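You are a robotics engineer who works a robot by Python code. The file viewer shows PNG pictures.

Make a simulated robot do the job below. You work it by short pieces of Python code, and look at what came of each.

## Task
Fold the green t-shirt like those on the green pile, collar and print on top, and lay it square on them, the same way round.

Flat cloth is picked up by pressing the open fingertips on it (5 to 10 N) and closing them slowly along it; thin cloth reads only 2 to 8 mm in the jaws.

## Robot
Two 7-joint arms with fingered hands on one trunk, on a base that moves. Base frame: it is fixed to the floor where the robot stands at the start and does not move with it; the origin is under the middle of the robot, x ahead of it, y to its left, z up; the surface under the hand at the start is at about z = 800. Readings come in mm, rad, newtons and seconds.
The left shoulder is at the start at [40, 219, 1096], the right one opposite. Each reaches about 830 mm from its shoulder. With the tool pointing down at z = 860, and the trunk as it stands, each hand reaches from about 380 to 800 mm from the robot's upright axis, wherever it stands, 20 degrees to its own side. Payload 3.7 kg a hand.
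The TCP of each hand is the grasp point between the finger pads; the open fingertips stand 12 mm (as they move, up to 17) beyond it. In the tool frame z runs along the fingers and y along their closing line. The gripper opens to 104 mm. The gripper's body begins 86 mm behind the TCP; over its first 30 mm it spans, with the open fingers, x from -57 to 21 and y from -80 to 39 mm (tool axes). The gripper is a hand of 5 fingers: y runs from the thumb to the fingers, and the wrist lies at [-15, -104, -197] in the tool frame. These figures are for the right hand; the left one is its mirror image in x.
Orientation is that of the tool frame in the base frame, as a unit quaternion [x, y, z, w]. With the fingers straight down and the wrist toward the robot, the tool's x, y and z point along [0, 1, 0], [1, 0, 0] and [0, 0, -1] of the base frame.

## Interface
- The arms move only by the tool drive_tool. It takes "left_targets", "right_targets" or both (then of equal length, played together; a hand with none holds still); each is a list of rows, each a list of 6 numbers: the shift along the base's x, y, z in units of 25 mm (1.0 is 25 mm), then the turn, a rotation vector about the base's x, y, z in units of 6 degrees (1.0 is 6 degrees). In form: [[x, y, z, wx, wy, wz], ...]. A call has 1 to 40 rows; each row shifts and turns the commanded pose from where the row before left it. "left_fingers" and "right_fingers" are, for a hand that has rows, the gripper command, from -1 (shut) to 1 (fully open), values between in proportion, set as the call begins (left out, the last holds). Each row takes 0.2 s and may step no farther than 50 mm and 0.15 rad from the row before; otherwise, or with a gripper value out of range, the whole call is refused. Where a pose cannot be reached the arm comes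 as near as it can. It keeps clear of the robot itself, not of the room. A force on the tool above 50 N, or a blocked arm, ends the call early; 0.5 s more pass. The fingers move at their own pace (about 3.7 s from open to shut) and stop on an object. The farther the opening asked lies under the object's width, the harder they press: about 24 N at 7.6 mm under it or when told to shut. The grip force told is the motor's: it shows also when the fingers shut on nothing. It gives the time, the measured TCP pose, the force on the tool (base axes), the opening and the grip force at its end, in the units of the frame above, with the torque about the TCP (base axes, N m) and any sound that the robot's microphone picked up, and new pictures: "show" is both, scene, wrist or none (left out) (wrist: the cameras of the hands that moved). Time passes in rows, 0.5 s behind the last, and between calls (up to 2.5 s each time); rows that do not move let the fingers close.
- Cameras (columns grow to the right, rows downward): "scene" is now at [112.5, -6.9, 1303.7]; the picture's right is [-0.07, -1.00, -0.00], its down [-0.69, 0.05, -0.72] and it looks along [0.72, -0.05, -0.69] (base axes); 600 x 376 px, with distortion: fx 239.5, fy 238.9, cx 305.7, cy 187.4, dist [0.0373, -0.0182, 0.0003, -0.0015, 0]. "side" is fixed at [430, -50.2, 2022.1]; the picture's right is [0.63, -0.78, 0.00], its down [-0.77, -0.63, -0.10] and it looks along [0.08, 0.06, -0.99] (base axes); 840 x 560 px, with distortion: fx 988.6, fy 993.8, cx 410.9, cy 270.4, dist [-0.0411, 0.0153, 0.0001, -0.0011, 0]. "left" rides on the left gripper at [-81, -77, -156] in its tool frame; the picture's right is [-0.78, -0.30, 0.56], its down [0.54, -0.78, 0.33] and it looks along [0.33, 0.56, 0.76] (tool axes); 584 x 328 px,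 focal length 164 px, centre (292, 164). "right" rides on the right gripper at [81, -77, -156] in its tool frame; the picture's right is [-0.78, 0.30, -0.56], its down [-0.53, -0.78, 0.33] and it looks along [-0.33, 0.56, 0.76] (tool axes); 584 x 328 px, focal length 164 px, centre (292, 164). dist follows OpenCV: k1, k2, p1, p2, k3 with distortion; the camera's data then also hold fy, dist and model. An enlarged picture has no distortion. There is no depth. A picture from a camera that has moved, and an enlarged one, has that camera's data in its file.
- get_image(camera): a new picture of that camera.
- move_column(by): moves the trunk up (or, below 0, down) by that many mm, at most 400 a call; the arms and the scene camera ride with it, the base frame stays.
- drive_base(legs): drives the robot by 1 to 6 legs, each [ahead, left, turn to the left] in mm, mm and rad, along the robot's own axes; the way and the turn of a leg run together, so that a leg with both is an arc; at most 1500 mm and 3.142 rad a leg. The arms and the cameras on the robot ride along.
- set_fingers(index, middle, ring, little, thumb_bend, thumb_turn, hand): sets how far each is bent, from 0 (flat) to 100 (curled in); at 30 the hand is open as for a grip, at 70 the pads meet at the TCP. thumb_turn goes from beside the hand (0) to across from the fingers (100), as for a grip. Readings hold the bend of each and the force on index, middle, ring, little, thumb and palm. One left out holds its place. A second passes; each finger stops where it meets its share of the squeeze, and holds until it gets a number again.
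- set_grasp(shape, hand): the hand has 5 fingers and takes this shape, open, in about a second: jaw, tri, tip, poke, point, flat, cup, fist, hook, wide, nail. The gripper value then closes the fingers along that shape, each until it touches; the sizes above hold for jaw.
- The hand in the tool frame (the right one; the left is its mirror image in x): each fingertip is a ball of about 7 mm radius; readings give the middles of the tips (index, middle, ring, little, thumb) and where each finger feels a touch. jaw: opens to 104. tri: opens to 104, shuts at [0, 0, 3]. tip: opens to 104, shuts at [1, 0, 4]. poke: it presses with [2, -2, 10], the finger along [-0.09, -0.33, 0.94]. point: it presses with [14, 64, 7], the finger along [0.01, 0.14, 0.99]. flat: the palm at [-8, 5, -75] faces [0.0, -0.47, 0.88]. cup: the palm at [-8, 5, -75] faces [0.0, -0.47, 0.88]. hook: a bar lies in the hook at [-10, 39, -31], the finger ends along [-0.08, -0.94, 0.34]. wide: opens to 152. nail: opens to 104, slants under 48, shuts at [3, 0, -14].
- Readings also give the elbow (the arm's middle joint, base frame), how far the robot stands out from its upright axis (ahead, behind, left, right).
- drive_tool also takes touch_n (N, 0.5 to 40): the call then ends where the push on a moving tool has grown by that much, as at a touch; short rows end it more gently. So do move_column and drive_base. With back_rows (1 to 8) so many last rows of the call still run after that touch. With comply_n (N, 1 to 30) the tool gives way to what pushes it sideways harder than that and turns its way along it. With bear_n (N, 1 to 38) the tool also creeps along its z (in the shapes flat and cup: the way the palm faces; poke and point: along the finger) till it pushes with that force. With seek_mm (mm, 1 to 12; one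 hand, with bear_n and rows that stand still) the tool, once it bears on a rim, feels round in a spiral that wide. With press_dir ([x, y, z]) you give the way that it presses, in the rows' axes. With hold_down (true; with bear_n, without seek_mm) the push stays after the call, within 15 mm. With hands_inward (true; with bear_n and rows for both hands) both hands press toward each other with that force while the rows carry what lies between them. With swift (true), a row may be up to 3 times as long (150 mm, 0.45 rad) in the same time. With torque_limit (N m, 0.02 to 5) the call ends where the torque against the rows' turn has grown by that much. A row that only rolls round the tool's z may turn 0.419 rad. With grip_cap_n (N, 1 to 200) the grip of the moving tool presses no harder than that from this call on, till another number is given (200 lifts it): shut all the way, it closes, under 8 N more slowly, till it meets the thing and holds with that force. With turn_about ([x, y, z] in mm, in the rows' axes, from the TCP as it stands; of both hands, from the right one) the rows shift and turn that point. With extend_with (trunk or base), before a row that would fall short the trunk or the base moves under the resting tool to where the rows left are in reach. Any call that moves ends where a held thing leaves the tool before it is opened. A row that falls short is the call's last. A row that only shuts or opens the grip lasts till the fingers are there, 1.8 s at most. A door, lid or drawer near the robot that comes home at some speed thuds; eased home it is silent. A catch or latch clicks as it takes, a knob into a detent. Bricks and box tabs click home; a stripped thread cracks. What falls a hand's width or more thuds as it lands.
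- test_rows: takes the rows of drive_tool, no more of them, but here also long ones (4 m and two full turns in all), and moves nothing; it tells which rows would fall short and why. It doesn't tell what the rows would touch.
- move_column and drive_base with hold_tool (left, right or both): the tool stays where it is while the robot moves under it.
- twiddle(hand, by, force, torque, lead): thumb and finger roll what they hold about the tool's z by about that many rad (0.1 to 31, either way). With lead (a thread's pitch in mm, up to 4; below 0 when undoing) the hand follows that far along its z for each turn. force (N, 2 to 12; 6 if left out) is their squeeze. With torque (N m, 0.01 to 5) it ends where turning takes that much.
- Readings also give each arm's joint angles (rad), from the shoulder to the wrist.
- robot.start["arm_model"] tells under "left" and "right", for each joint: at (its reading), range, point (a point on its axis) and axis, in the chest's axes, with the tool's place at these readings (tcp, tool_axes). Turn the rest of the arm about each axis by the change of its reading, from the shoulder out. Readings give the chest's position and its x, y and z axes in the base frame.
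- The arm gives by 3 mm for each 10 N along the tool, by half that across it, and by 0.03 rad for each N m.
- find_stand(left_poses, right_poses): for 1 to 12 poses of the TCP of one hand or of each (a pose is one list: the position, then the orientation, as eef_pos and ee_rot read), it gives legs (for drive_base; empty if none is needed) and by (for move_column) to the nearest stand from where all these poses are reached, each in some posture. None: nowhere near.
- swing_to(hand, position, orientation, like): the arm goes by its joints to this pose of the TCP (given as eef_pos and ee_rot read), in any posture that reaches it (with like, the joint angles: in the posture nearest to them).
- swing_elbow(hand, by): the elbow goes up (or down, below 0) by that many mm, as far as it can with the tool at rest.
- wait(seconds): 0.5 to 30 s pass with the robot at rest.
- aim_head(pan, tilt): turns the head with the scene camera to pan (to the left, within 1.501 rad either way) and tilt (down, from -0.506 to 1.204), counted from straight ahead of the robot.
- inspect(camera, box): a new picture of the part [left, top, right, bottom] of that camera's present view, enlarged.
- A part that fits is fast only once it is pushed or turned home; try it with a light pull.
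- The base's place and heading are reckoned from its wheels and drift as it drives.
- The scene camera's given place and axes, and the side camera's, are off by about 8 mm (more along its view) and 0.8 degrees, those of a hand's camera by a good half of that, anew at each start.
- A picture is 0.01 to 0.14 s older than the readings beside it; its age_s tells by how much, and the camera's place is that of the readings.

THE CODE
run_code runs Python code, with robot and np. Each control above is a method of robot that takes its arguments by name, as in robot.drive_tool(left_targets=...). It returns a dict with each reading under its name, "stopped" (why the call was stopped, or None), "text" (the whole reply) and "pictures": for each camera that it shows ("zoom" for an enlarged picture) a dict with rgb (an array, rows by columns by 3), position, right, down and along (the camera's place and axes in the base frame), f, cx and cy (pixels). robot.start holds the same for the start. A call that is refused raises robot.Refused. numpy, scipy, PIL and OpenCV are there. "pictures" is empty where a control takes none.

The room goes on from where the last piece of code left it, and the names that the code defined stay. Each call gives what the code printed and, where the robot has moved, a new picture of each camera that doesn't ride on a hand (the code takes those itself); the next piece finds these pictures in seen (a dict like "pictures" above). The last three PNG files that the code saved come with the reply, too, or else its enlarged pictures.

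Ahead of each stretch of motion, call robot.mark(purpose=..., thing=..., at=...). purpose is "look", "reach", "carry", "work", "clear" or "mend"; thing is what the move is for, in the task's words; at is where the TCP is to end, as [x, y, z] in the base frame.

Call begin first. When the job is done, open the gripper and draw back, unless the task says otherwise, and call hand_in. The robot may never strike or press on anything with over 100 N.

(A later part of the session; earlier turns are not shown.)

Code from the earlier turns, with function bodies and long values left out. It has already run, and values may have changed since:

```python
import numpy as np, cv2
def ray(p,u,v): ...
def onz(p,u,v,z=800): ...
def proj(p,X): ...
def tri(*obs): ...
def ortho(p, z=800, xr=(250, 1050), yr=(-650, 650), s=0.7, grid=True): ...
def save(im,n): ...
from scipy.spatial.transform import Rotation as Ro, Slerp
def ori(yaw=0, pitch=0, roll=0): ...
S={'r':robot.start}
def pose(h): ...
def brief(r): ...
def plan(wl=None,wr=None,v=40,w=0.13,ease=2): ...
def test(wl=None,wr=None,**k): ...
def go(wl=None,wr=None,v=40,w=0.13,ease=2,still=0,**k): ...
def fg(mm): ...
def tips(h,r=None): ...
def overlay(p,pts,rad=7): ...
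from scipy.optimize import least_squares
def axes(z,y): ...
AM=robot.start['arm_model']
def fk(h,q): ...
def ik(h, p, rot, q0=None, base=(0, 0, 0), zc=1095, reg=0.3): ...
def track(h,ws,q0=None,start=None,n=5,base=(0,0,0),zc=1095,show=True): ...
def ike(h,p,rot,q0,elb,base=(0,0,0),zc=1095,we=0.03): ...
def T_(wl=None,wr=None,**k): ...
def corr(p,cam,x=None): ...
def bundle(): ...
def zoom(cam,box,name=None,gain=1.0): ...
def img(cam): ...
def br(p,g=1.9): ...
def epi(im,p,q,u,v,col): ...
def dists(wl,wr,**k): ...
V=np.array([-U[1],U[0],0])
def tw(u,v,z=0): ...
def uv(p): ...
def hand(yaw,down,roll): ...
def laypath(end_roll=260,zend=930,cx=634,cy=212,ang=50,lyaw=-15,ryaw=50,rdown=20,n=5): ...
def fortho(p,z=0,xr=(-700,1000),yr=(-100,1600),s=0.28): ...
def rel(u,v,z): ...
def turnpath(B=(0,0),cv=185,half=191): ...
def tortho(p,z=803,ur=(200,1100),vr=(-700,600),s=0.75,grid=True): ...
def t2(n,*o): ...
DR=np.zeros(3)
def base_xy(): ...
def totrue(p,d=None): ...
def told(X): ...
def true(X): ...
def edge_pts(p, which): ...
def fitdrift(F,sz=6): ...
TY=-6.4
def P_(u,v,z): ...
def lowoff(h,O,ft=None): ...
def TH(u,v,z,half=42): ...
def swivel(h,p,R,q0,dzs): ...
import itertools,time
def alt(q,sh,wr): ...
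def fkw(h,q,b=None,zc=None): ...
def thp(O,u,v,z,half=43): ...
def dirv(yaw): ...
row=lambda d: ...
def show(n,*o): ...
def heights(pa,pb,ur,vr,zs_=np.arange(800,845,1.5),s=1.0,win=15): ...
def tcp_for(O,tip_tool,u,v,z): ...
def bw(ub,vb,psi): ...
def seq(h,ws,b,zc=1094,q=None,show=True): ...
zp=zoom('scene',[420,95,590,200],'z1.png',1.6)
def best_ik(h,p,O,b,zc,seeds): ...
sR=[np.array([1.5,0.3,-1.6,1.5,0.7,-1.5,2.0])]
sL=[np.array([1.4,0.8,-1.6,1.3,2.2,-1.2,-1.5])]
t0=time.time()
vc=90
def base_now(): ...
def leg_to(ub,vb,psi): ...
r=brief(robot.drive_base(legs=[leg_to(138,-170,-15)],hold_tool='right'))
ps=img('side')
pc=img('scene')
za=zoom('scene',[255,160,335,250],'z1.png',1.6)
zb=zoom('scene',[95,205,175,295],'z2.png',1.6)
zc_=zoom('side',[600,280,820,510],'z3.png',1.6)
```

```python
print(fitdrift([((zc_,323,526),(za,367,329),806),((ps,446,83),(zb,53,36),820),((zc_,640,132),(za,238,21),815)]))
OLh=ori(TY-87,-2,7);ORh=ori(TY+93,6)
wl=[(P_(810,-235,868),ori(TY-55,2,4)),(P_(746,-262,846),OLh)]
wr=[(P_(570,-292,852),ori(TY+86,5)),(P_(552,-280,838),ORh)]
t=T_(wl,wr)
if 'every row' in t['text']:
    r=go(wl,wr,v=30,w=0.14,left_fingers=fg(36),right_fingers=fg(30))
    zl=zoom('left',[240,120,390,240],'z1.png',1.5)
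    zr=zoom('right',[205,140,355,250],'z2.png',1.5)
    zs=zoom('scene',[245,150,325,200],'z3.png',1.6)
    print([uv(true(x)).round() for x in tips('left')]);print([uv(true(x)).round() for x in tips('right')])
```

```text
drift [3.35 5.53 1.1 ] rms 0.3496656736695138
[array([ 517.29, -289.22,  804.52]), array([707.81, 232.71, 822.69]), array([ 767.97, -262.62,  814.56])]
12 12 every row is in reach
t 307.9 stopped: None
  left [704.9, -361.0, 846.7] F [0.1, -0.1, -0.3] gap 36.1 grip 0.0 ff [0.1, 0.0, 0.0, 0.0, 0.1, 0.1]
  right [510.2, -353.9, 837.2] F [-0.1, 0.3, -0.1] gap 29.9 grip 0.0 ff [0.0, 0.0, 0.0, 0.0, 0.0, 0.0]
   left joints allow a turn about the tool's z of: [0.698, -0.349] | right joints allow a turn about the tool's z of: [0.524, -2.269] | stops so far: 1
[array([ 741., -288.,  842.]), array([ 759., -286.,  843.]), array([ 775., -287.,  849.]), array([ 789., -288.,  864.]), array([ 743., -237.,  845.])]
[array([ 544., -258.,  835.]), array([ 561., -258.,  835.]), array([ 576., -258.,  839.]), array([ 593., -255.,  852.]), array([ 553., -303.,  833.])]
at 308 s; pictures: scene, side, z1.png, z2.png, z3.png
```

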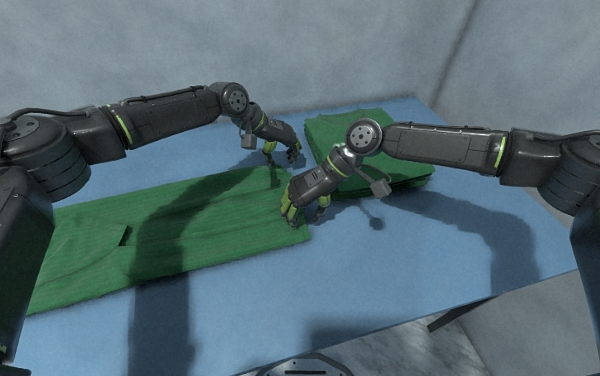

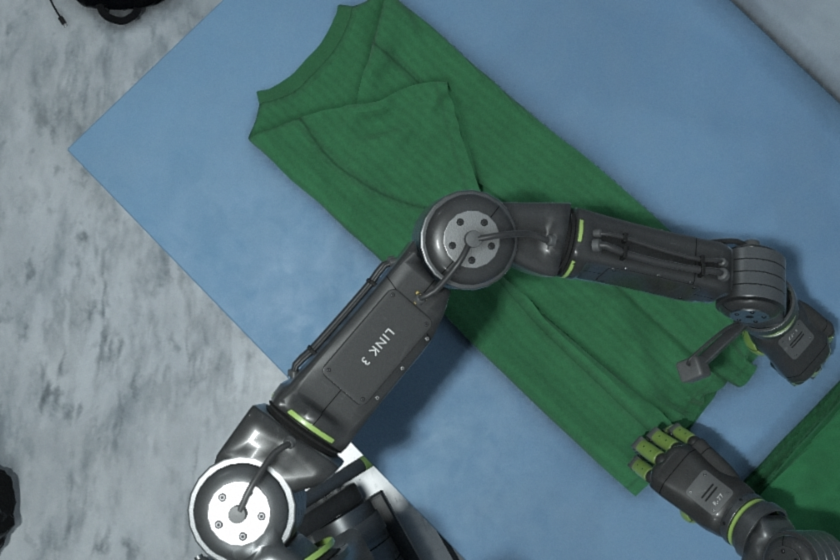

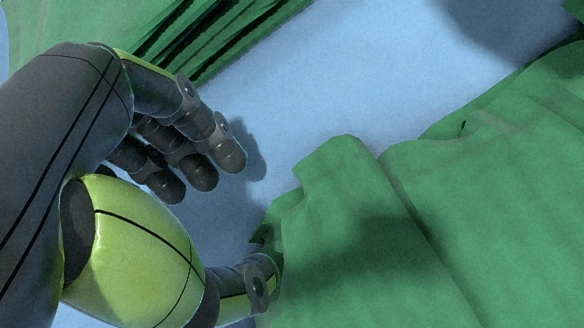

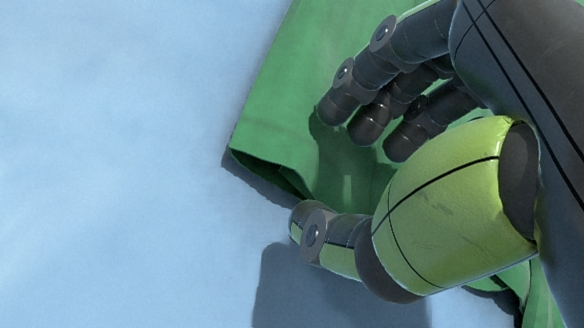

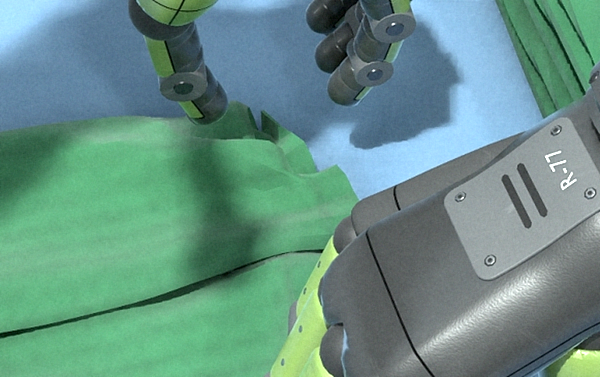

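```python
Tl=totrue(zl)
for n,px,z_ in [('base corner',(250,241),808),('base',(274,200),805),('base2',(300,186),805),('tongue',(292,171),810),('tongue2',(335,135),810),('tongue3',(380,160),808),('flap edge',(283,215),815),('flap edge2',(283,260),815)]:
    print(n,uv(onz(Tl,*px,z_)).round())
Tr=totrue(zr)
for n,px,z_ in [('corner',(229,148),806),('edge',(290,200),804),('flap',(295,170),815)]:
    print(n,uv(onz(Tr,*px,z_)).round())
```

```text
base corner [ 766. -259.  808.]
base [ 748. -274.  805.]
base2 [ 731. -274.  805.]
tongue [ 730. -281.  810.]
tongue2 [ 703. -286.  810.]
tongue3 [ 690. -266.  808.]
flap edge [ 740. -261.  815.]
flap edge2 [ 747. -243.  815.]
corner [ 521. -284.  806.]
edge [ 556. -287.  804.]
flap [ 548. -280.  815.]
at 308 s; pictures: none, as the robot has not moved
```

```python
pL,RL=pose('left');pR,RR=pose('right')
def hy(R):
    y=R.apply([0,1,0]);y[2]=0;return y/np.linalg.norm(y)
yl,yr=hy(RL),hy(RR)
aL=P_(740,-261,0);aR=P_(551,-279,0)
r=go([(np.r_[aL[:2],824],RL)],[(np.r_[aR[:2],825],RR)],v=9,ease=0)
r=go([(np.r_[aL[:2],812],RL)],[(np.r_[aR[:2],813],RR)],v=3,ease=0,touch_n=2.5)
rowsL=[list(-yl*2.6/25)+[0,0,0]]*6+[[0]*6]*4
rowsR=[list(yr*2.6/25)+[0,0,0]]*5+[[0]*6]*5
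r=brief(robot.drive_tool(left_targets=rowsL,right_targets=rowsR,left_fingers=-1,right_fingers=-1,bear_n=4.5,press_dir=[0,0,-1]))
print(r['left_fingertips'],r['right_fingertips'])
zl=zoom('left',[240,130,380,230],'z1.png',1.5)
zr=zoom('right',[210,130,350,230],'z2.png',1.5)
zs=zoom('scene',[245,150,325,200],'z3.png',1.6)
```

```text
t 309.1 stopped: None
  left [700.0, -358.5, 823.9] F [-0.1, 0.0, 0.1] gap 36.1 grip 0.1 ff [0.0, 0.0, 0.0, 0.0, 0.1, 0.0]
  right [510.4, -352.4, 825.3] F [-0.3, 0.5, -0.1] gap 29.9 grip 0.1 ff [0.0, 0.1, 0.2, 0.0, 0.1, 0.0]
   left joints allow a turn about the tool's z of: [0.698, -0.349] | right joints allow a turn about the tool's z of: [0.524, -2.269] | stops so far: 1
t 310.9 stopped: stopped in row 5 (left hand): the force on the tool changed by as much as was asked; the commanded pose now lies on the row's line, as far along as the tool got
  left [700.3, -359.0, 815.5] F [0.5, 0.0, 1.5] gap 36.3 grip 0.1 ff [0.0, 0.0, 0.0, 0.0, 0.0, 0.0]
  right [510.7, -351.6, 815.9] F [0.0, 0.4, 0.1] gap 29.9 grip 0.0 ff [0.0, 0.1, 0.1, 0.1, 0.1, 0.0]
   left joints allow a turn about the tool's z of: [0.698, -0.349] | right joints allow a turn about the tool's z of: [0.524, -2.269] | stops so far: 1 | stopped in row 5 (left hand): the force on the tool changed by as much as was asked; the commanded pose now lies on the row's line, as far along as the tool got
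t 313.4 stopped: None
  left [700.7, -343.3, 816.2] F [-1.2, 0.1, 4.1] gap 0.0 grip 24.2 ff [0.2, 0.1, 0.0, 0.0, 0.1, 0.0]
  right [512.0, -338.2, 816.1] F [0.1, 0.5, 3.4] gap 0.0 grip 23.5 ff [0.0, 0.0, 0.0, 0.1, 0.0, 0.0]
   left joints allow a turn about the tool's z of: [0.873, -0.349] | right joints allow a turn about the tool's z of: [0.524, -2.269] | stops so far: 1
[[-4.8, 5.2, 5.3], [14.4, 2.9, 6.4], [28.4, -0.6, 0.7], [42.6, 2.1, -12.0], [1.3, -10.5, 4.0]] [[6.3, 1.4, 4.4], [-10.5, 3.5, 3.4], [-26.6, 0.1, 0.6], [-42.1, 0.7, -11.2], [-2.2, -7.2, 3.7]]
at 314 s; pictures: scene, side, z1.png, z2.png, z3.png
```

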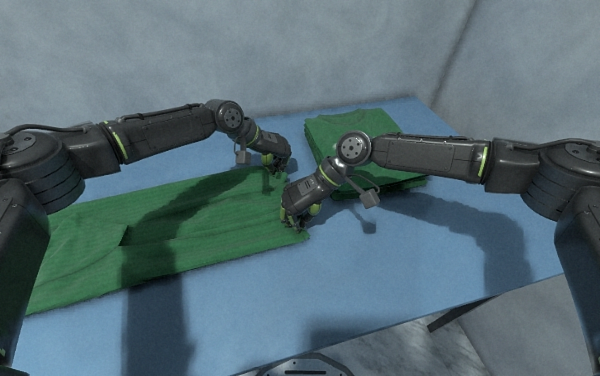

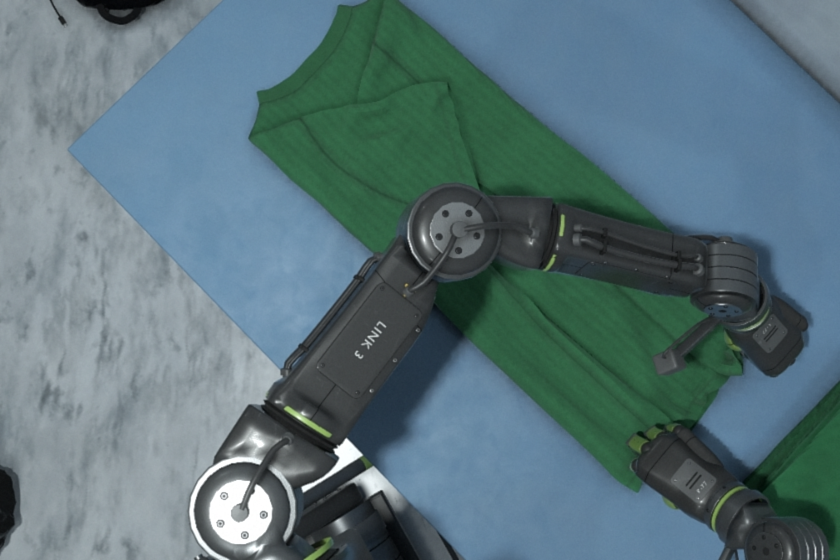

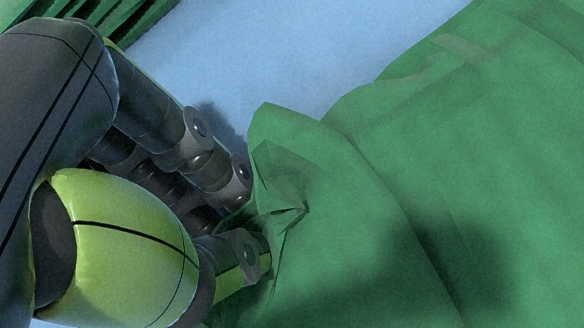

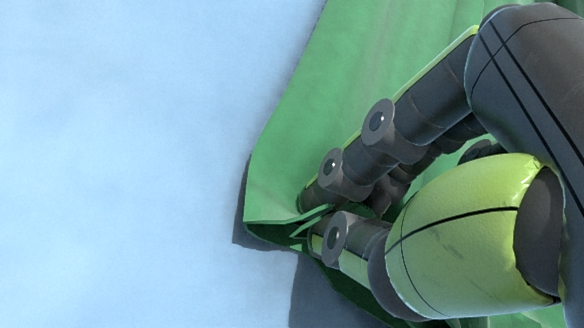

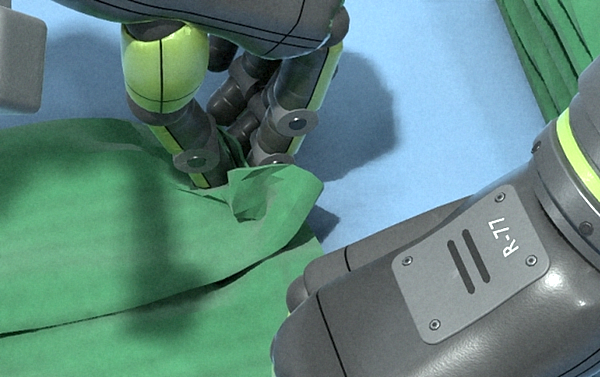

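```python
robot.mark(purpose='work',thing='green t-shirt: fold the hem up to the collar',at=P_(735,-300,1120).tolist())
pL,RL=pose('left');pR,RR=pose('right')
print(uv(true(pL)),uv(true(pR)))
r=go([(pL+[0,0,70],RL)],[(pR+[0,0,70],RR)],v=18,ease=1)
print(r['left_fingertips'],r['right_fingertips'])
zl=zoom('left',[220,90,440,260],'z1.png',1.5)
zr=zoom('right',[170,110,400,290],'z2.png',1.6)
zs=zoom('scene',[235,135,345,250],'z3.png',1.6)
```

```text
[ 738.78 -245.61  816.2 ] [ 551.03 -265.19  816.1 ]
t 315.0 stopped: None
  left [700.2, -342.7, 882.9] F [0.0, 0.1, -0.2] gap 0.0 grip 24.3 ff [0.1, 0.0, 0.0, 0.0, 0.0, 0.0]
  right [511.8, -338.3, 884.0] F [0.4, 0.7, -0.5] gap 0.0 grip 23.9 ff [0.0, 0.0, 0.1, 0.0, 0.1, 0.0]
   left joints allow a turn about the tool's z of: [0.873, -3.142] | right joints allow a turn about the tool's z of: [0.698, -2.269] | stops so far: 1
[[-4.6, 3.7, 5.6], [14.4, 2.9, 6.4], [28.4, -0.6, 0.7], [42.6, 2.1, -12.0], [1.3, -10.5, 4.0]] [[6.3, 1.4, 4.4], [-10.5, 3.5, 3.4], [-26.6, 0.1, 0.6], [-42.1, 0.7, -11.2], [-2.2, -7.2, 3.7]]
at 315 s; pictures: scene, side, z1.png, z2.png, z3.png
```

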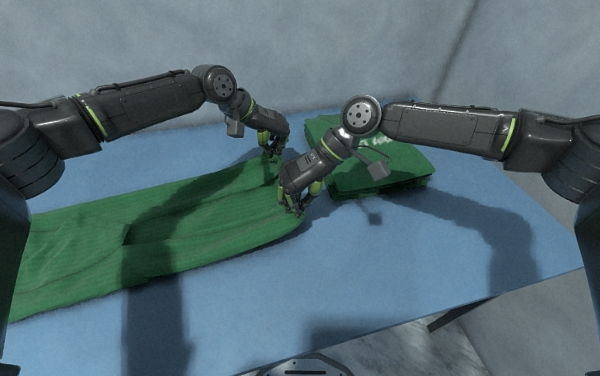

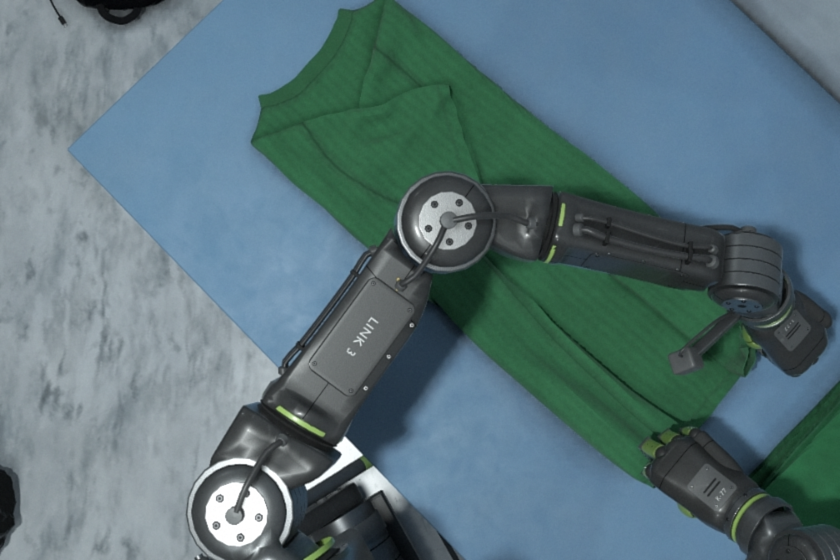

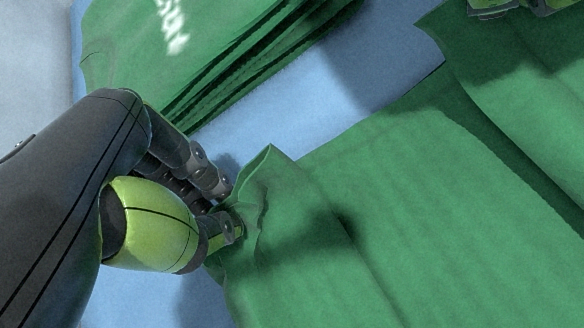

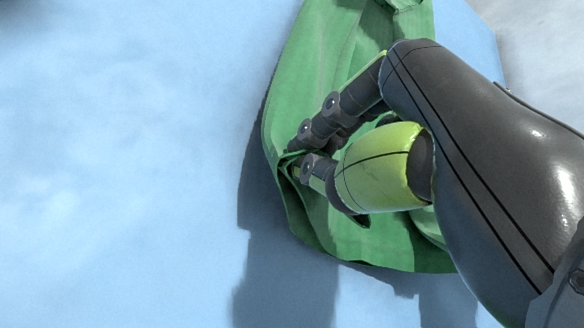

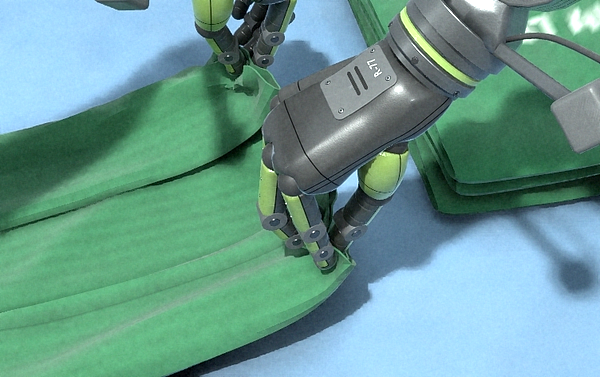

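```python
pr_=img('right');save(cv2.resize(br(pr_,1.5),None,fx=1.8,fy=1.8,interpolation=cv2.INTER_CUBIC),'r.png')
zd=zoom('side',[680,290,830,410],'z2.png',1.7)
zl=zoom('left',[270,150,370,260],'z1.png',1.7)
```

```text
at 315 s; pictures: r.png, z2.png, z1.png
```

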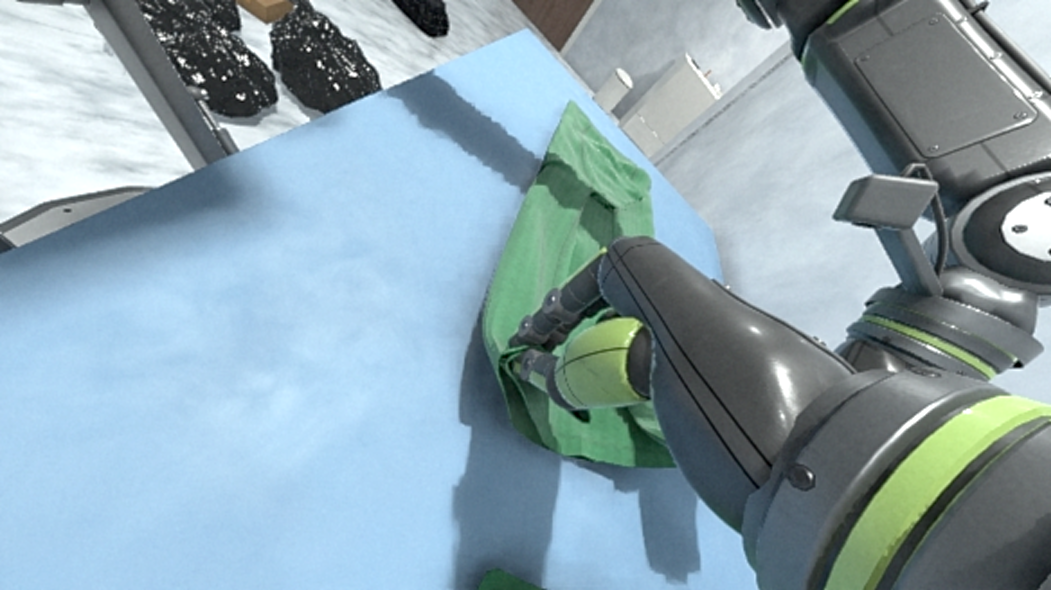

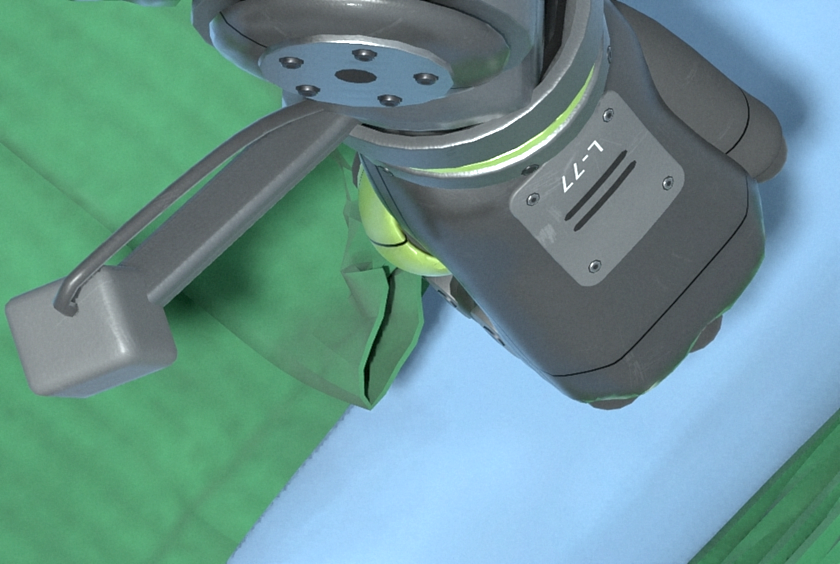

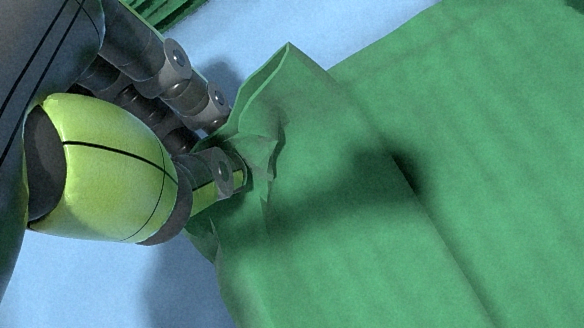

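```python
def line_plane(pa,a1,a2,pb,pts):
    o,d1=ray(pa,*a1);_,d2=ray(pa,*a2);n=np.cross(d1,d2)
    for px in pts:
        ob,db=ray(pb,*px);t=((o-ob)@n)/(db@n);print('  ',uv(ob+t*db).round())
Tl=totrue(zl);TR=totrue(pr_)
print('left/side');line_plane(zd,(345,410),(230,560),Tl,[(330,70),(385,38),(440,3)])
print('right/side');line_plane(zd,(345,410),(230,560),TR,[(600/1.8,463/1.8),(640/1.8,468/1.8),(674/1.8,467/1.8)])
zr=zoom('right',[260,170,400,290],'z2.png',1.8)
```

```text
left/side
   [ 711. -279.  805.]
   [ 682. -287.  790.]
   [ 652. -293.  781.]
right/side
   [ 690. -278.  822.]
   [ 722. -269.  840.]
   [ 739. -262.  862.]
at 315 s; pictures: z2.png
```

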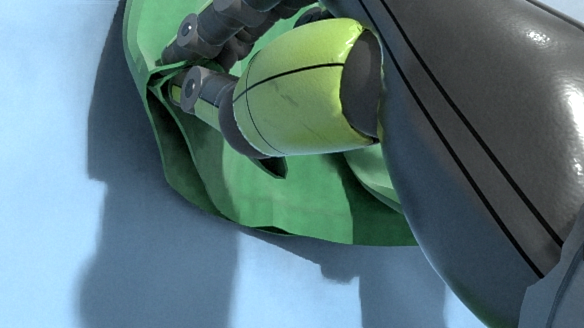

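```python
Tr=totrue(zr)
for px in [(165,180),(240,226),(300,236),(350,244),(416,245)]:
    print(px,[uv(onz(Tr,*px,z_)).round().astype(int).tolist() for z_ in (804,820,840,860)])
for px in [(330,70),(385,38),(440,3)]:
    print('L',px,[uv(onz(Tl,*px,z_)).round().astype(int).tolist() for z_ in (804,820,840,860)])
for px in [(345,410),(230,560)]:
    print('S',px,[uv(onz(zd,*px,z_)).round().astype(int).tolist() for z_ in (804,820,840,860)])
print(uv(Tr['position']),uv(Tl['position']),uv(zd['position']))
```

```text
(165, 180) [[601, -283, 804], [592, -289, 820], [581, -296, 840], [570, -303, 860]]
(240, 226) [[659, -283, 804], [646, -289, 820], [629, -296, 840], [613, -303, 860]]
(300, 236) [[708, -269, 804], [691, -276, 820], [671, -284, 840], [650, -293, 860]]
(350, 244) [[756, -255, 804], [736, -263, 820], [711, -272, 840], [686, -282, 860]]
(416, 245) [[833, -225, 804], [808, -235, 820], [776, -248, 840], [744, -260, 860]]
L (330, 70) [[711, -280, 804], [705, -273, 820], [698, -264, 840], [692, -256, 860]]
L (385, 38) [[679, -281, 804], [676, -274, 820], [672, -265, 840], [668, -256, 860]]
L (440, 3) [[650, -282, 804], [649, -275, 820], [648, -267, 840], [646, -258, 860]]
S (345, 410) [[710, -280, 804], [707, -276, 820], [702, -271, 840], [698, -267, 860]]
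S (230, 560) [[661, -286, 804], [658, -282, 820], [654, -277, 840], [650, -273, 860]]
[ 475.16 -363.77 1028.59] [ 632.9  -182.2  1030.63] [ 435.04   -0.28 2024.96]
at 315 s; pictures: none, as the robot has not moved
```

```python
zr2=zoom('right',[290,190,430,290],'z2.png',1.8)
im=overlay(zr2,list(tips('left')))
save(cv2.resize(im,None,fx=1.5,fy=1.5,interpolation=cv2.INTER_CUBIC),'z2.png')
print(proj(zr2,tips('left')))
```

```text
[[362.76 195.52]
 [388.51 207.57]
 [418.31 209.48]
 [465.16 225.39]
 [372.04 168.83]]
at 315 s; pictures: z2.png
```

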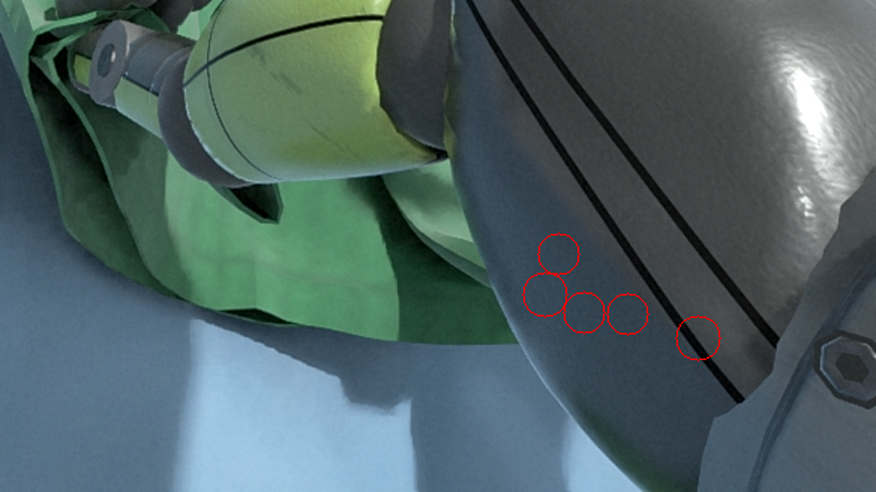

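```python
robot.mark(purpose='mend',thing='hem corners of the green t-shirt: grip all layers',at=P_(772,-236,816).tolist())
r=go([(P_(739,-252,850),RL),(P_(739,-258,824),RL)],[(P_(551,-271,850),RR),(P_(551,-277,823),RR)],v=15,ease=1)
rows=[row(-2.6*V)]*5+[row(-3*V+[0,0,2])]*2+[row(-2*V+[0,0,8]),row([0,0,10])]
r=brief(robot.drive_tool(left_targets=rows,right_targets=rows,left_fingers=fg(42),right_fingers=fg(42)))
OL2=ori(TY-38,-6,0);OR2=ori(TY+35,10)
wl=[(P_(772,-238,846),OL2)];wr=[(P_(524,-266,844),OR2)]
t=T_(wl,wr)
r=go(wl,wr,v=25,w=0.145,ease=1)
zl=zoom('left',[240,120,390,240],'z1.png',1.5)
zr=zoom('right',[205,130,355,250],'z2.png',1.5)
zs=zoom('scene',[240,145,350,255],'z3.png',1.6)
print([uv(true(x)).round() for x in tips('left')]);print([uv(true(x)).round() for x in tips('right')])
```

```text
t 317.0 stopped: None
  left [699.6, -355.9, 824.4] F [0.2, 0.1, 0.0] gap 0.0 grip 24.2 ff [0.0, 0.0, 0.1, 0.1, 0.1, 0.0]
  right [510.2, -350.4, 822.9] F [0.1, 0.8, 0.2] gap 0.0 grip 24.4 ff [0.0, 0.0, 0.1, 0.1, 0.0, 0.0]
   left joints allow a turn about the tool's z of: [0.698, -0.349] | right joints allow a turn about the tool's z of: [0.524, -2.269] | stops so far: 1
t 319.1 stopped: None
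  left [696.9, -377.2, 846.8] F [0.0, 0.0, -0.3] gap 42.8 grip 0.0 ff [0.1, 0.0, 0.0, 0.1, 0.0, 0.0]
  right [507.4, -371.3, 844.9] F [-0.3, 0.6, -0.3] gap 42.1 grip 0.1 ff [0.0, 0.1, 0.0, 0.1, 0.1, 0.0]
   left joints allow a turn about the tool's z of: [0.698, -2.793] | right joints allow a turn about the tool's z of: [0.698, -2.269] | stops so far: 1
10 10 every row is in reach
t 321.1 stopped: None
  left [735.6, -340.3, 845.9] F [-0.2, 0.3, 0.1] gap 42.8 grip 0.1 ff [0.0, 0.1, 0.0, 0.1, 0.0, 0.0]
  right [484.9, -336.1, 844.1] F [0.3, 0.4, -0.4] gap 42.1 grip 0.1 ff [0.0, 0.0, 0.0, 0.0, 0.1, 0.0]
   left joints allow a turn about the tool's z of: [0.873, -1.571] | right joints allow a turn about the tool's z of: [2.094, -0.349] | stops so far: 1
[array([ 793., -259.,  839.]), array([ 801., -246.,  840.]), array([ 813., -234.,  843.]), array([ 824., -223.,  854.]), array([ 749., -221.,  846.])]
[array([ 542., -245.,  845.]), array([ 553., -259.,  846.]), array([ 563., -272.,  849.]), array([ 571., -284.,  861.]), array([ 501., -283.,  837.])]
at 321 s; pictures: scene, side, z1.png, z2.png, z3.png
```

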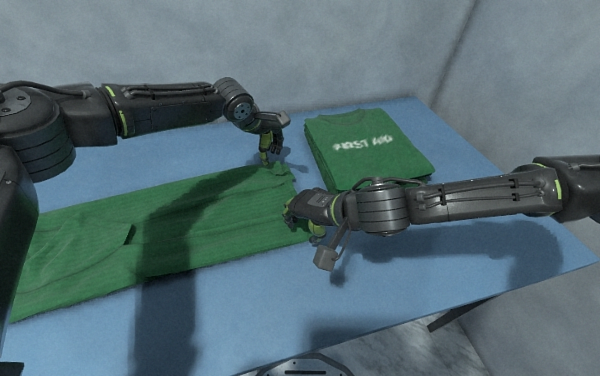

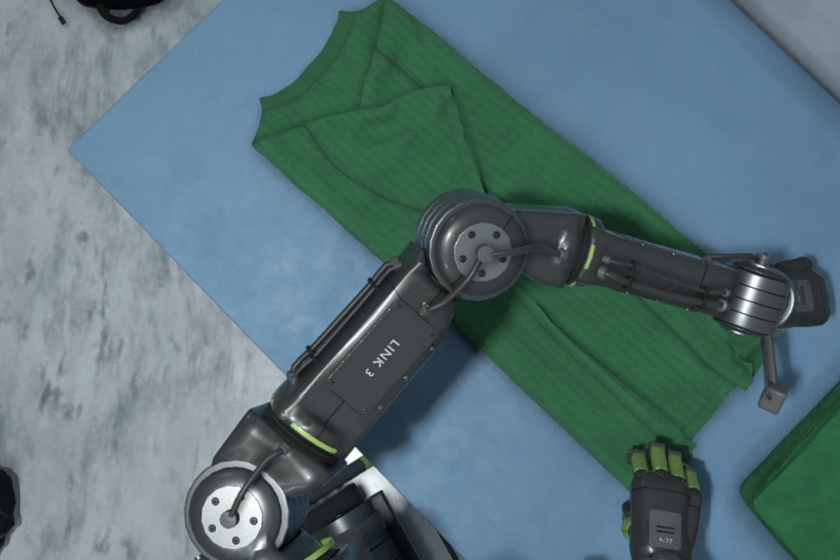

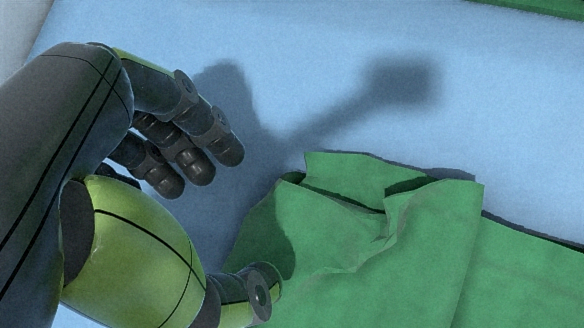

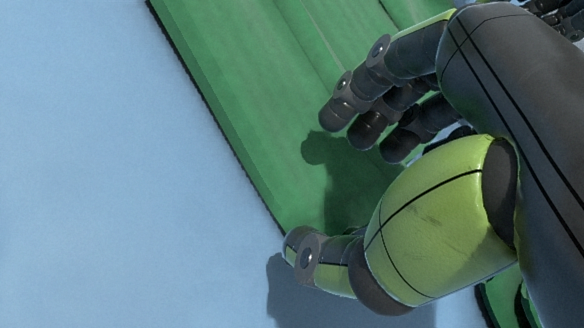

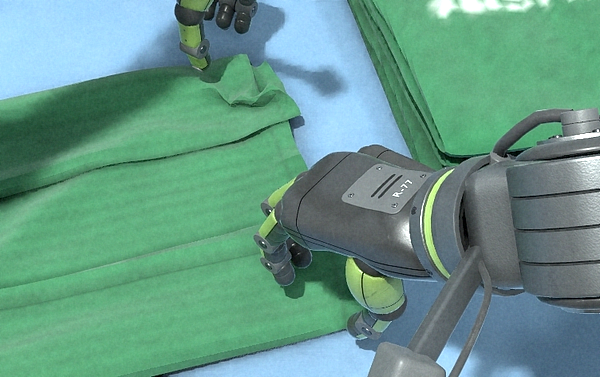

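```python
Tl,Tr,Ts=totrue(zl),totrue(zr),totrue(zs)
for n,px,z_ in [('base corner',(305,153),806),('flap corner',(280,181),815),('fold',(245,213),808),('fold2',(222,262),808)]:
    print(n,uv(onz(Tl,*px,z_)).round())
show('flap corner',(Tl,280,181),(Ts,247,54));show('base corner',(Tl,305,153),(Ts,268,64));show('ruck',(Tl,385,198),(Ts,280,92))
for n,px,z_ in [('fold',(283,235),805),('fold',(215,125),805)]:
    print('R',n,uv(onz(Tr,*px,z_)).round())
print('near corner',uv(onz(Ts,349,326,805)).round())
zp2=zoom('scene',[290,95,450,200],'z1.png',1.6);PILE_B=totrue(zp2)
save(cv2.resize(br(zp2,1.6),None,fx=1.6,fy=1.6,interpolation=cv2.INTER_CUBIC),'z1.png')
save(tortho(PILE_B,858,(560,960),(-700,-320),2.0),'o.png')
```

```text
base corner [ 772. -274.  806.]
flap corner [ 773. -257.  815.]
fold [ 787. -234.  808.]
fold2 [ 787. -206.  808.]
flap corner [ 761.  -259.7  837.8] [2. 2.]
base corner [ 764.8 -276.2  819.4] [2.7 2.7]
ruck [ 721.9 -275.4  826.7] [5.4 5.4]
R fold [ 517. -281.  805.]
R fold [ 514. -221.  805.]
near corner [ 513. -284.  805.]
at 321 s; pictures: z1.png, o.png
```

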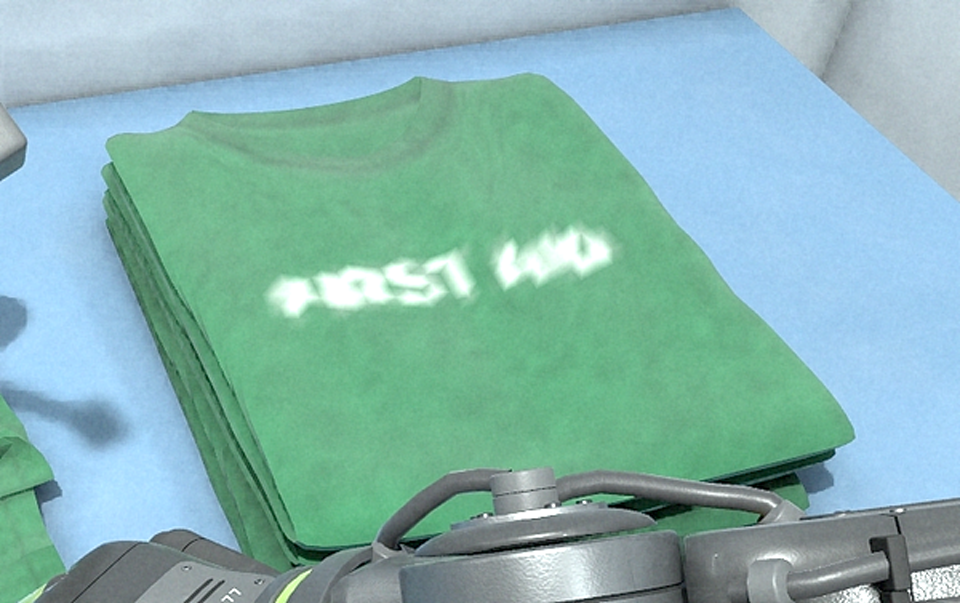

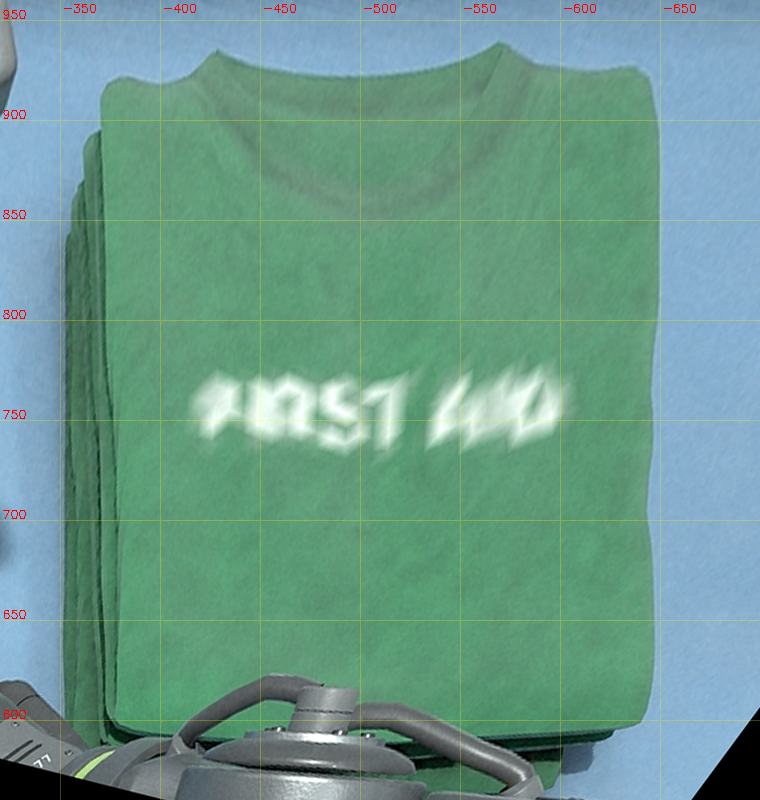

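```python
pL,RL=pose('left');pR,RR=pose('right')
yl,yr=hy(RL),hy(RR)
aL=P_(772,-243,0);aR=P_(525,-264,0)
r=go([(np.r_[aL[:2],825],RL)],[(np.r_[aR[:2],826],RR)],v=9,ease=0)
r=go([(np.r_[aL[:2],813],RL)],[(np.r_[aR[:2],814],RR)],v=3,ease=0,touch_n=2.5)
r=brief(robot.drive_tool(left_targets=[[0]*6]*3,right_targets=[[0]*6]*3,bear_n=5,press_dir=[0,0,-1]))
rowsL=[list(-yl*1.6/25)+[0,0,0]]*8+[[0]*6]*3
rowsR=[list(yr*1.6/25)+[0,0,0]]*8+[[0]*6]*3
r=brief(robot.drive_tool(left_targets=rowsL,right_targets=rowsR,left_fingers=-1,right_fingers=-1,bear_n=6,press_dir=[0,0,-1]))
print(r['left_fingertips'],r['right_fingertips'])
zl=zoom('left',[240,130,380,230],'z1.png',1.5)
zr=zoom('right',[210,130,350,230],'z2.png',1.5)
zs=zoom('scene',[240,145,350,255],'z3.png',1.6)
```

```text
t 322.3 stopped: None
  left [733.0, -345.5, 824.7] F [0.0, 0.4, 0.1] gap 42.8 grip 0.1 ff [0.1, 0.0, 0.0, 0.0, 0.1, 0.0]
  right [486.2, -333.5, 825.8] F [0.2, 0.2, -0.5] gap 42.1 grip 0.0 ff [0.1, 0.0, 0.0, 0.0, 0.1, 0.0]
   left joints allow a turn about the tool's z of: [0.873, -1.571] | right joints allow a turn about the tool's z of: [2.094, -0.698] | stops so far: 1
t 323.7 stopped: stopped in row 4 (right hand): the force on the tool changed by as much as was asked; the commanded pose now lies on the row's line, as far along as the tool got
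  left [733.9, -344.6, 818.0] F [0.1, 0.2, -0.1] gap 42.8 grip 0.1 ff [0.0, 0.1, 0.0, 0.0, 0.1, 0.0]
  right [486.4, -333.4, 819.5] F [0.2, 0.3, 0.1] gap 42.1 grip 0.1 ff [0.1, 0.0, 0.0, 0.0, 0.4, 0.1]
   left joints allow a turn about the tool's z of: [0.873, -1.571] | right joints allow a turn about the tool's z of: [2.094, -0.698] | stops so far: 1 | stopped in row 4 (right hand): the force on the tool changed by as much as was asked; the commanded pose now lies on the row's line, as far along as the tool got
t 324.7 stopped: None
  left [734.1, -345.0, 814.5] F [0.3, 1.1, 4.4] gap 43.0 grip 0.1 ff [4.2, 0.0, 0.0, 0.1, 0.1, 0.0]
  right [485.7, -333.3, 819.1] F [-0.4, -0.4, 5.6] gap 42.3 grip 0.0 ff [0.0, 0.0, 0.0, 0.0, 5.8, 0.0]
   left joints allow a turn about the tool's z of: [0.873, -1.571] | right joints allow a turn about the tool's z of: [2.094, -0.698] | stops so far: 1
t 327.4 stopped: None
  left [725.3, -335.8, 814.2] F [-0.5, 1.2, 6.8] gap 0.0 grip 24.2 ff [0.0, 0.1, 0.1, 0.1, 0.0, 0.1]
  right [497.5, -325.6, 817.3] F [0.0, 1.6, 4.3] gap 0.0 grip 24.1 ff [0.1, 0.1, 0.0, 0.0, 0.0, 0.0]
   left joints allow a turn about the tool's z of: [1.047, -1.745] | right joints allow a turn about the tool's z of: [2.094, -0.524] | stops so far: 1
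[[-5.6, 4.0, 4.9], [9.6, 5.0, 4.4], [28.7, -0.5, 0.9], [42.8, 2.4, -11.6], [0.5, -10.8, 3.7]] [[6.7, 1.0, 4.0], [-12.8, 0.2, 4.5], [-28.7, -0.2, -0.4], [-43.3, 1.9, -11.9], [-0.1, -6.3, 3.3]]
at 328 s; pictures: scene, side, z1.png, z2.png, z3.png
```

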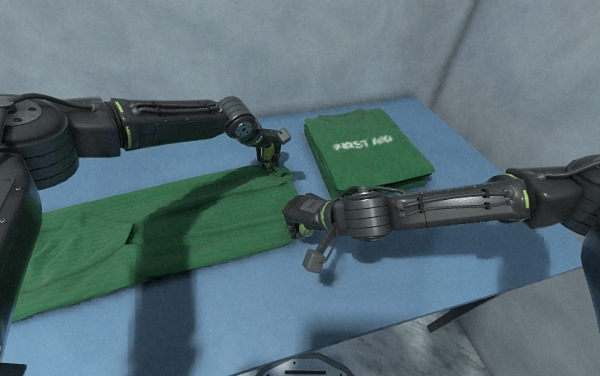

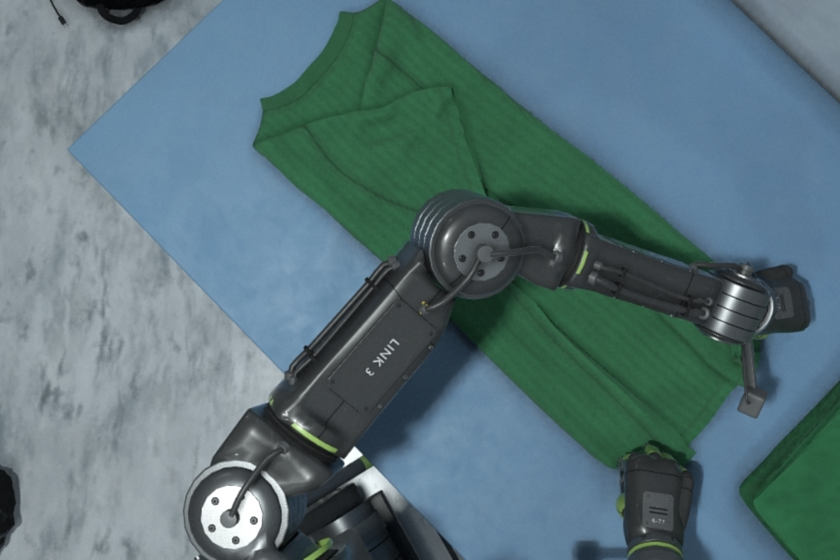

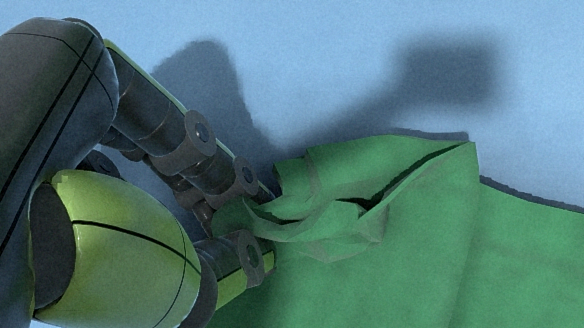

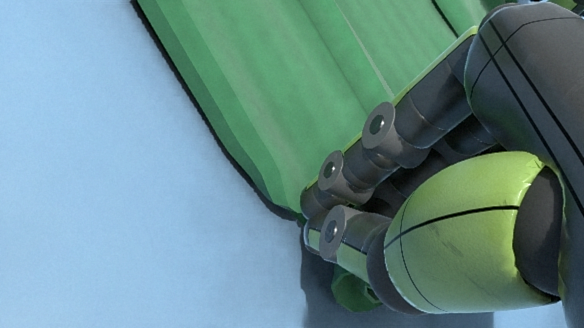

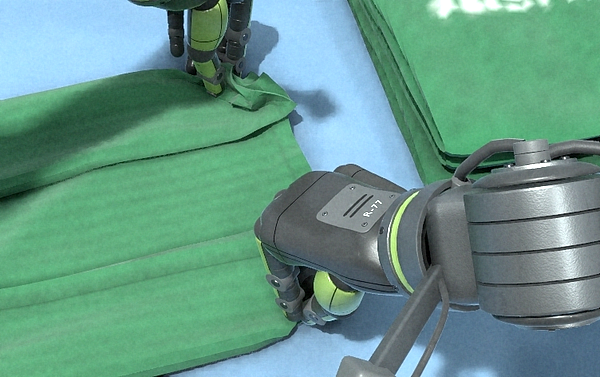

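```python
robot.mark(purpose='work',thing='green t-shirt: fold the hem up to the collar',at=P_(765,-300,1120).tolist())
pL,RL=pose('left');pR,RR=pose('right')
print(uv(true(pL)),uv(true(pR)))
r=go([(P_(768,-244,885),ori(TY-45,-3))],[(P_(527,-266,885),ori(TY+45,8))],v=16,ease=1)
print(r['left_fingertips'],r['right_fingertips'])
zl=zoom('left',[220,90,460,260],'z1.png',1.5)
zr=zoom('right',[170,110,400,310],'z2.png',1.6)
zs=zoom('scene',[235,135,345,250],'z3.png',1.6)
```

```text
[ 762.19 -234.97  814.2 ] [ 535.01 -254.59  817.3 ]
t 329.5 stopped: None
  left [729.9, -344.9, 881.3] F [0.1, 0.4, -0.3] gap 0.0 grip 23.7 ff [0.1, 0.0, 0.0, 0.1, 0.0, 0.1]
  right [488.4, -337.8, 882.2] F [0.5, 0.6, -0.7] gap 0.0 grip 23.7 ff [0.0, 0.1, 0.1, 0.0, 0.0, 0.0]
   left joints allow a turn about the tool's z of: [1.047, -1.92] | right joints allow a turn about the tool's z of: [2.269, -0.175] | stops so far: 1
[[-7.1, 3.4, 4.9], [8.0, 3.7, 4.7], [28.7, -0.5, 0.9], [42.8, 2.4, -11.6], [-0.6, -10.6, 2.5]] [[6.8, 1.0, 4.2], [-12.8, 0.2, 4.5], [-28.7, -0.2, -0.4], [-43.3, 1.9, -11.9], [0.0, -7.1, 2.5]]
at 330 s; pictures: scene, side, z1.png, z2.png, z3.png
```

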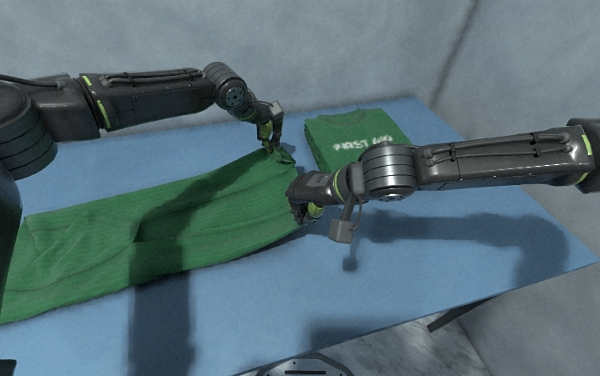

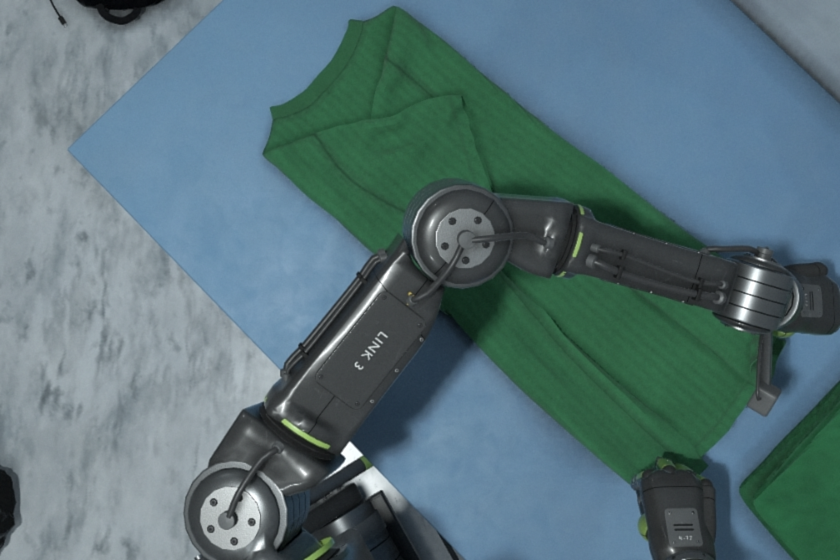

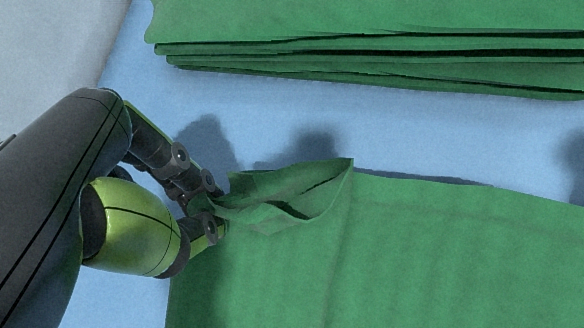

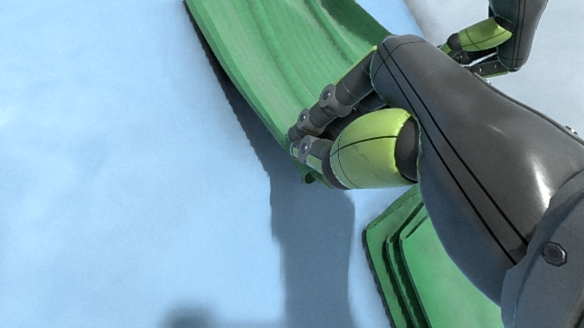

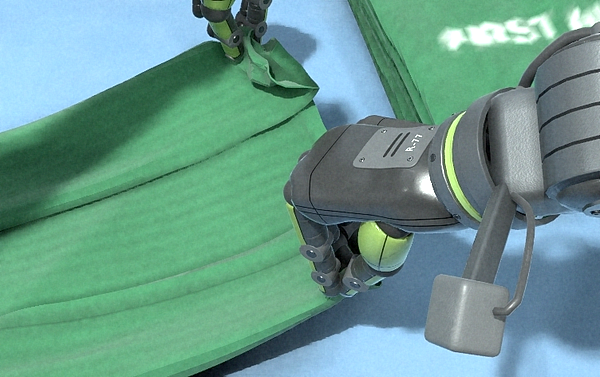

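```python
wl=[(P_(771,-275,1000),ori(TY-55,5)),(P_(773,-318,1115),ori(TY-62,14))]
wr=[(P_(528,-295,1000),ori(TY+60,5)),(P_(530,-338,1115),ori(TY+70,0))]
t=T_(wl,wr)
if 'every row' in t['text']:
    r=go(wl,wr,v=24,w=0.1)
    print(r['left_fingertips'],r['right_fingertips'],r['chest position'])
    ps=img('side'); save(tortho(ps,808,(400,850),(-400,480),1.3),'ortho.png')
    pl=img('left'); save(cv2.resize(br(pl,1.4),None,fx=1.6,fy=1.6,interpolation=cv2.INTER_CUBIC),'l.png')
    pr_=img('right'); save(cv2.resize(br(pr_,1.4),None,fx=1.6,fy=1.6,interpolation=cv2.INTER_CUBIC),'r.png')
```

```text
9 9 every row is in reach
t 333.3 stopped: None
  left [724.7, -420.3, 1115.2] F [-0.5, 1.2, -0.3] gap 0.0 grip 23.7 ff [0.0, 0.0, 0.0, 0.0, 0.1, 0.1]
  right [481.8, -407.4, 1114.7] F [0.2, 0.3, -0.5] gap 0.0 grip 24.4 ff [0.0, 0.0, 0.0, 0.0, 0.1, 0.0]
   left joints allow a turn about the tool's z of: [0.524, -1.745] | right joints allow a turn about the tool's z of: [3.491, -1.396] | stops so far: 1
[[-7.1, 3.4, 4.9], [8.0, 3.7, 4.7], [28.7, -0.5, 0.9], [42.8, 2.4, -11.6], [-0.6, -10.6, 2.5]] [[6.8, 1.0, 4.2], [-12.8, 0.2, 4.5], [-28.7, -0.2, -0.4], [-42.0, 1.8, -11.9], [0.0, -7.1, 2.5]] [115.3, -197.3, 1093.6]
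at 334 s; pictures: scene, side, ortho.png, l.png, r.png
```

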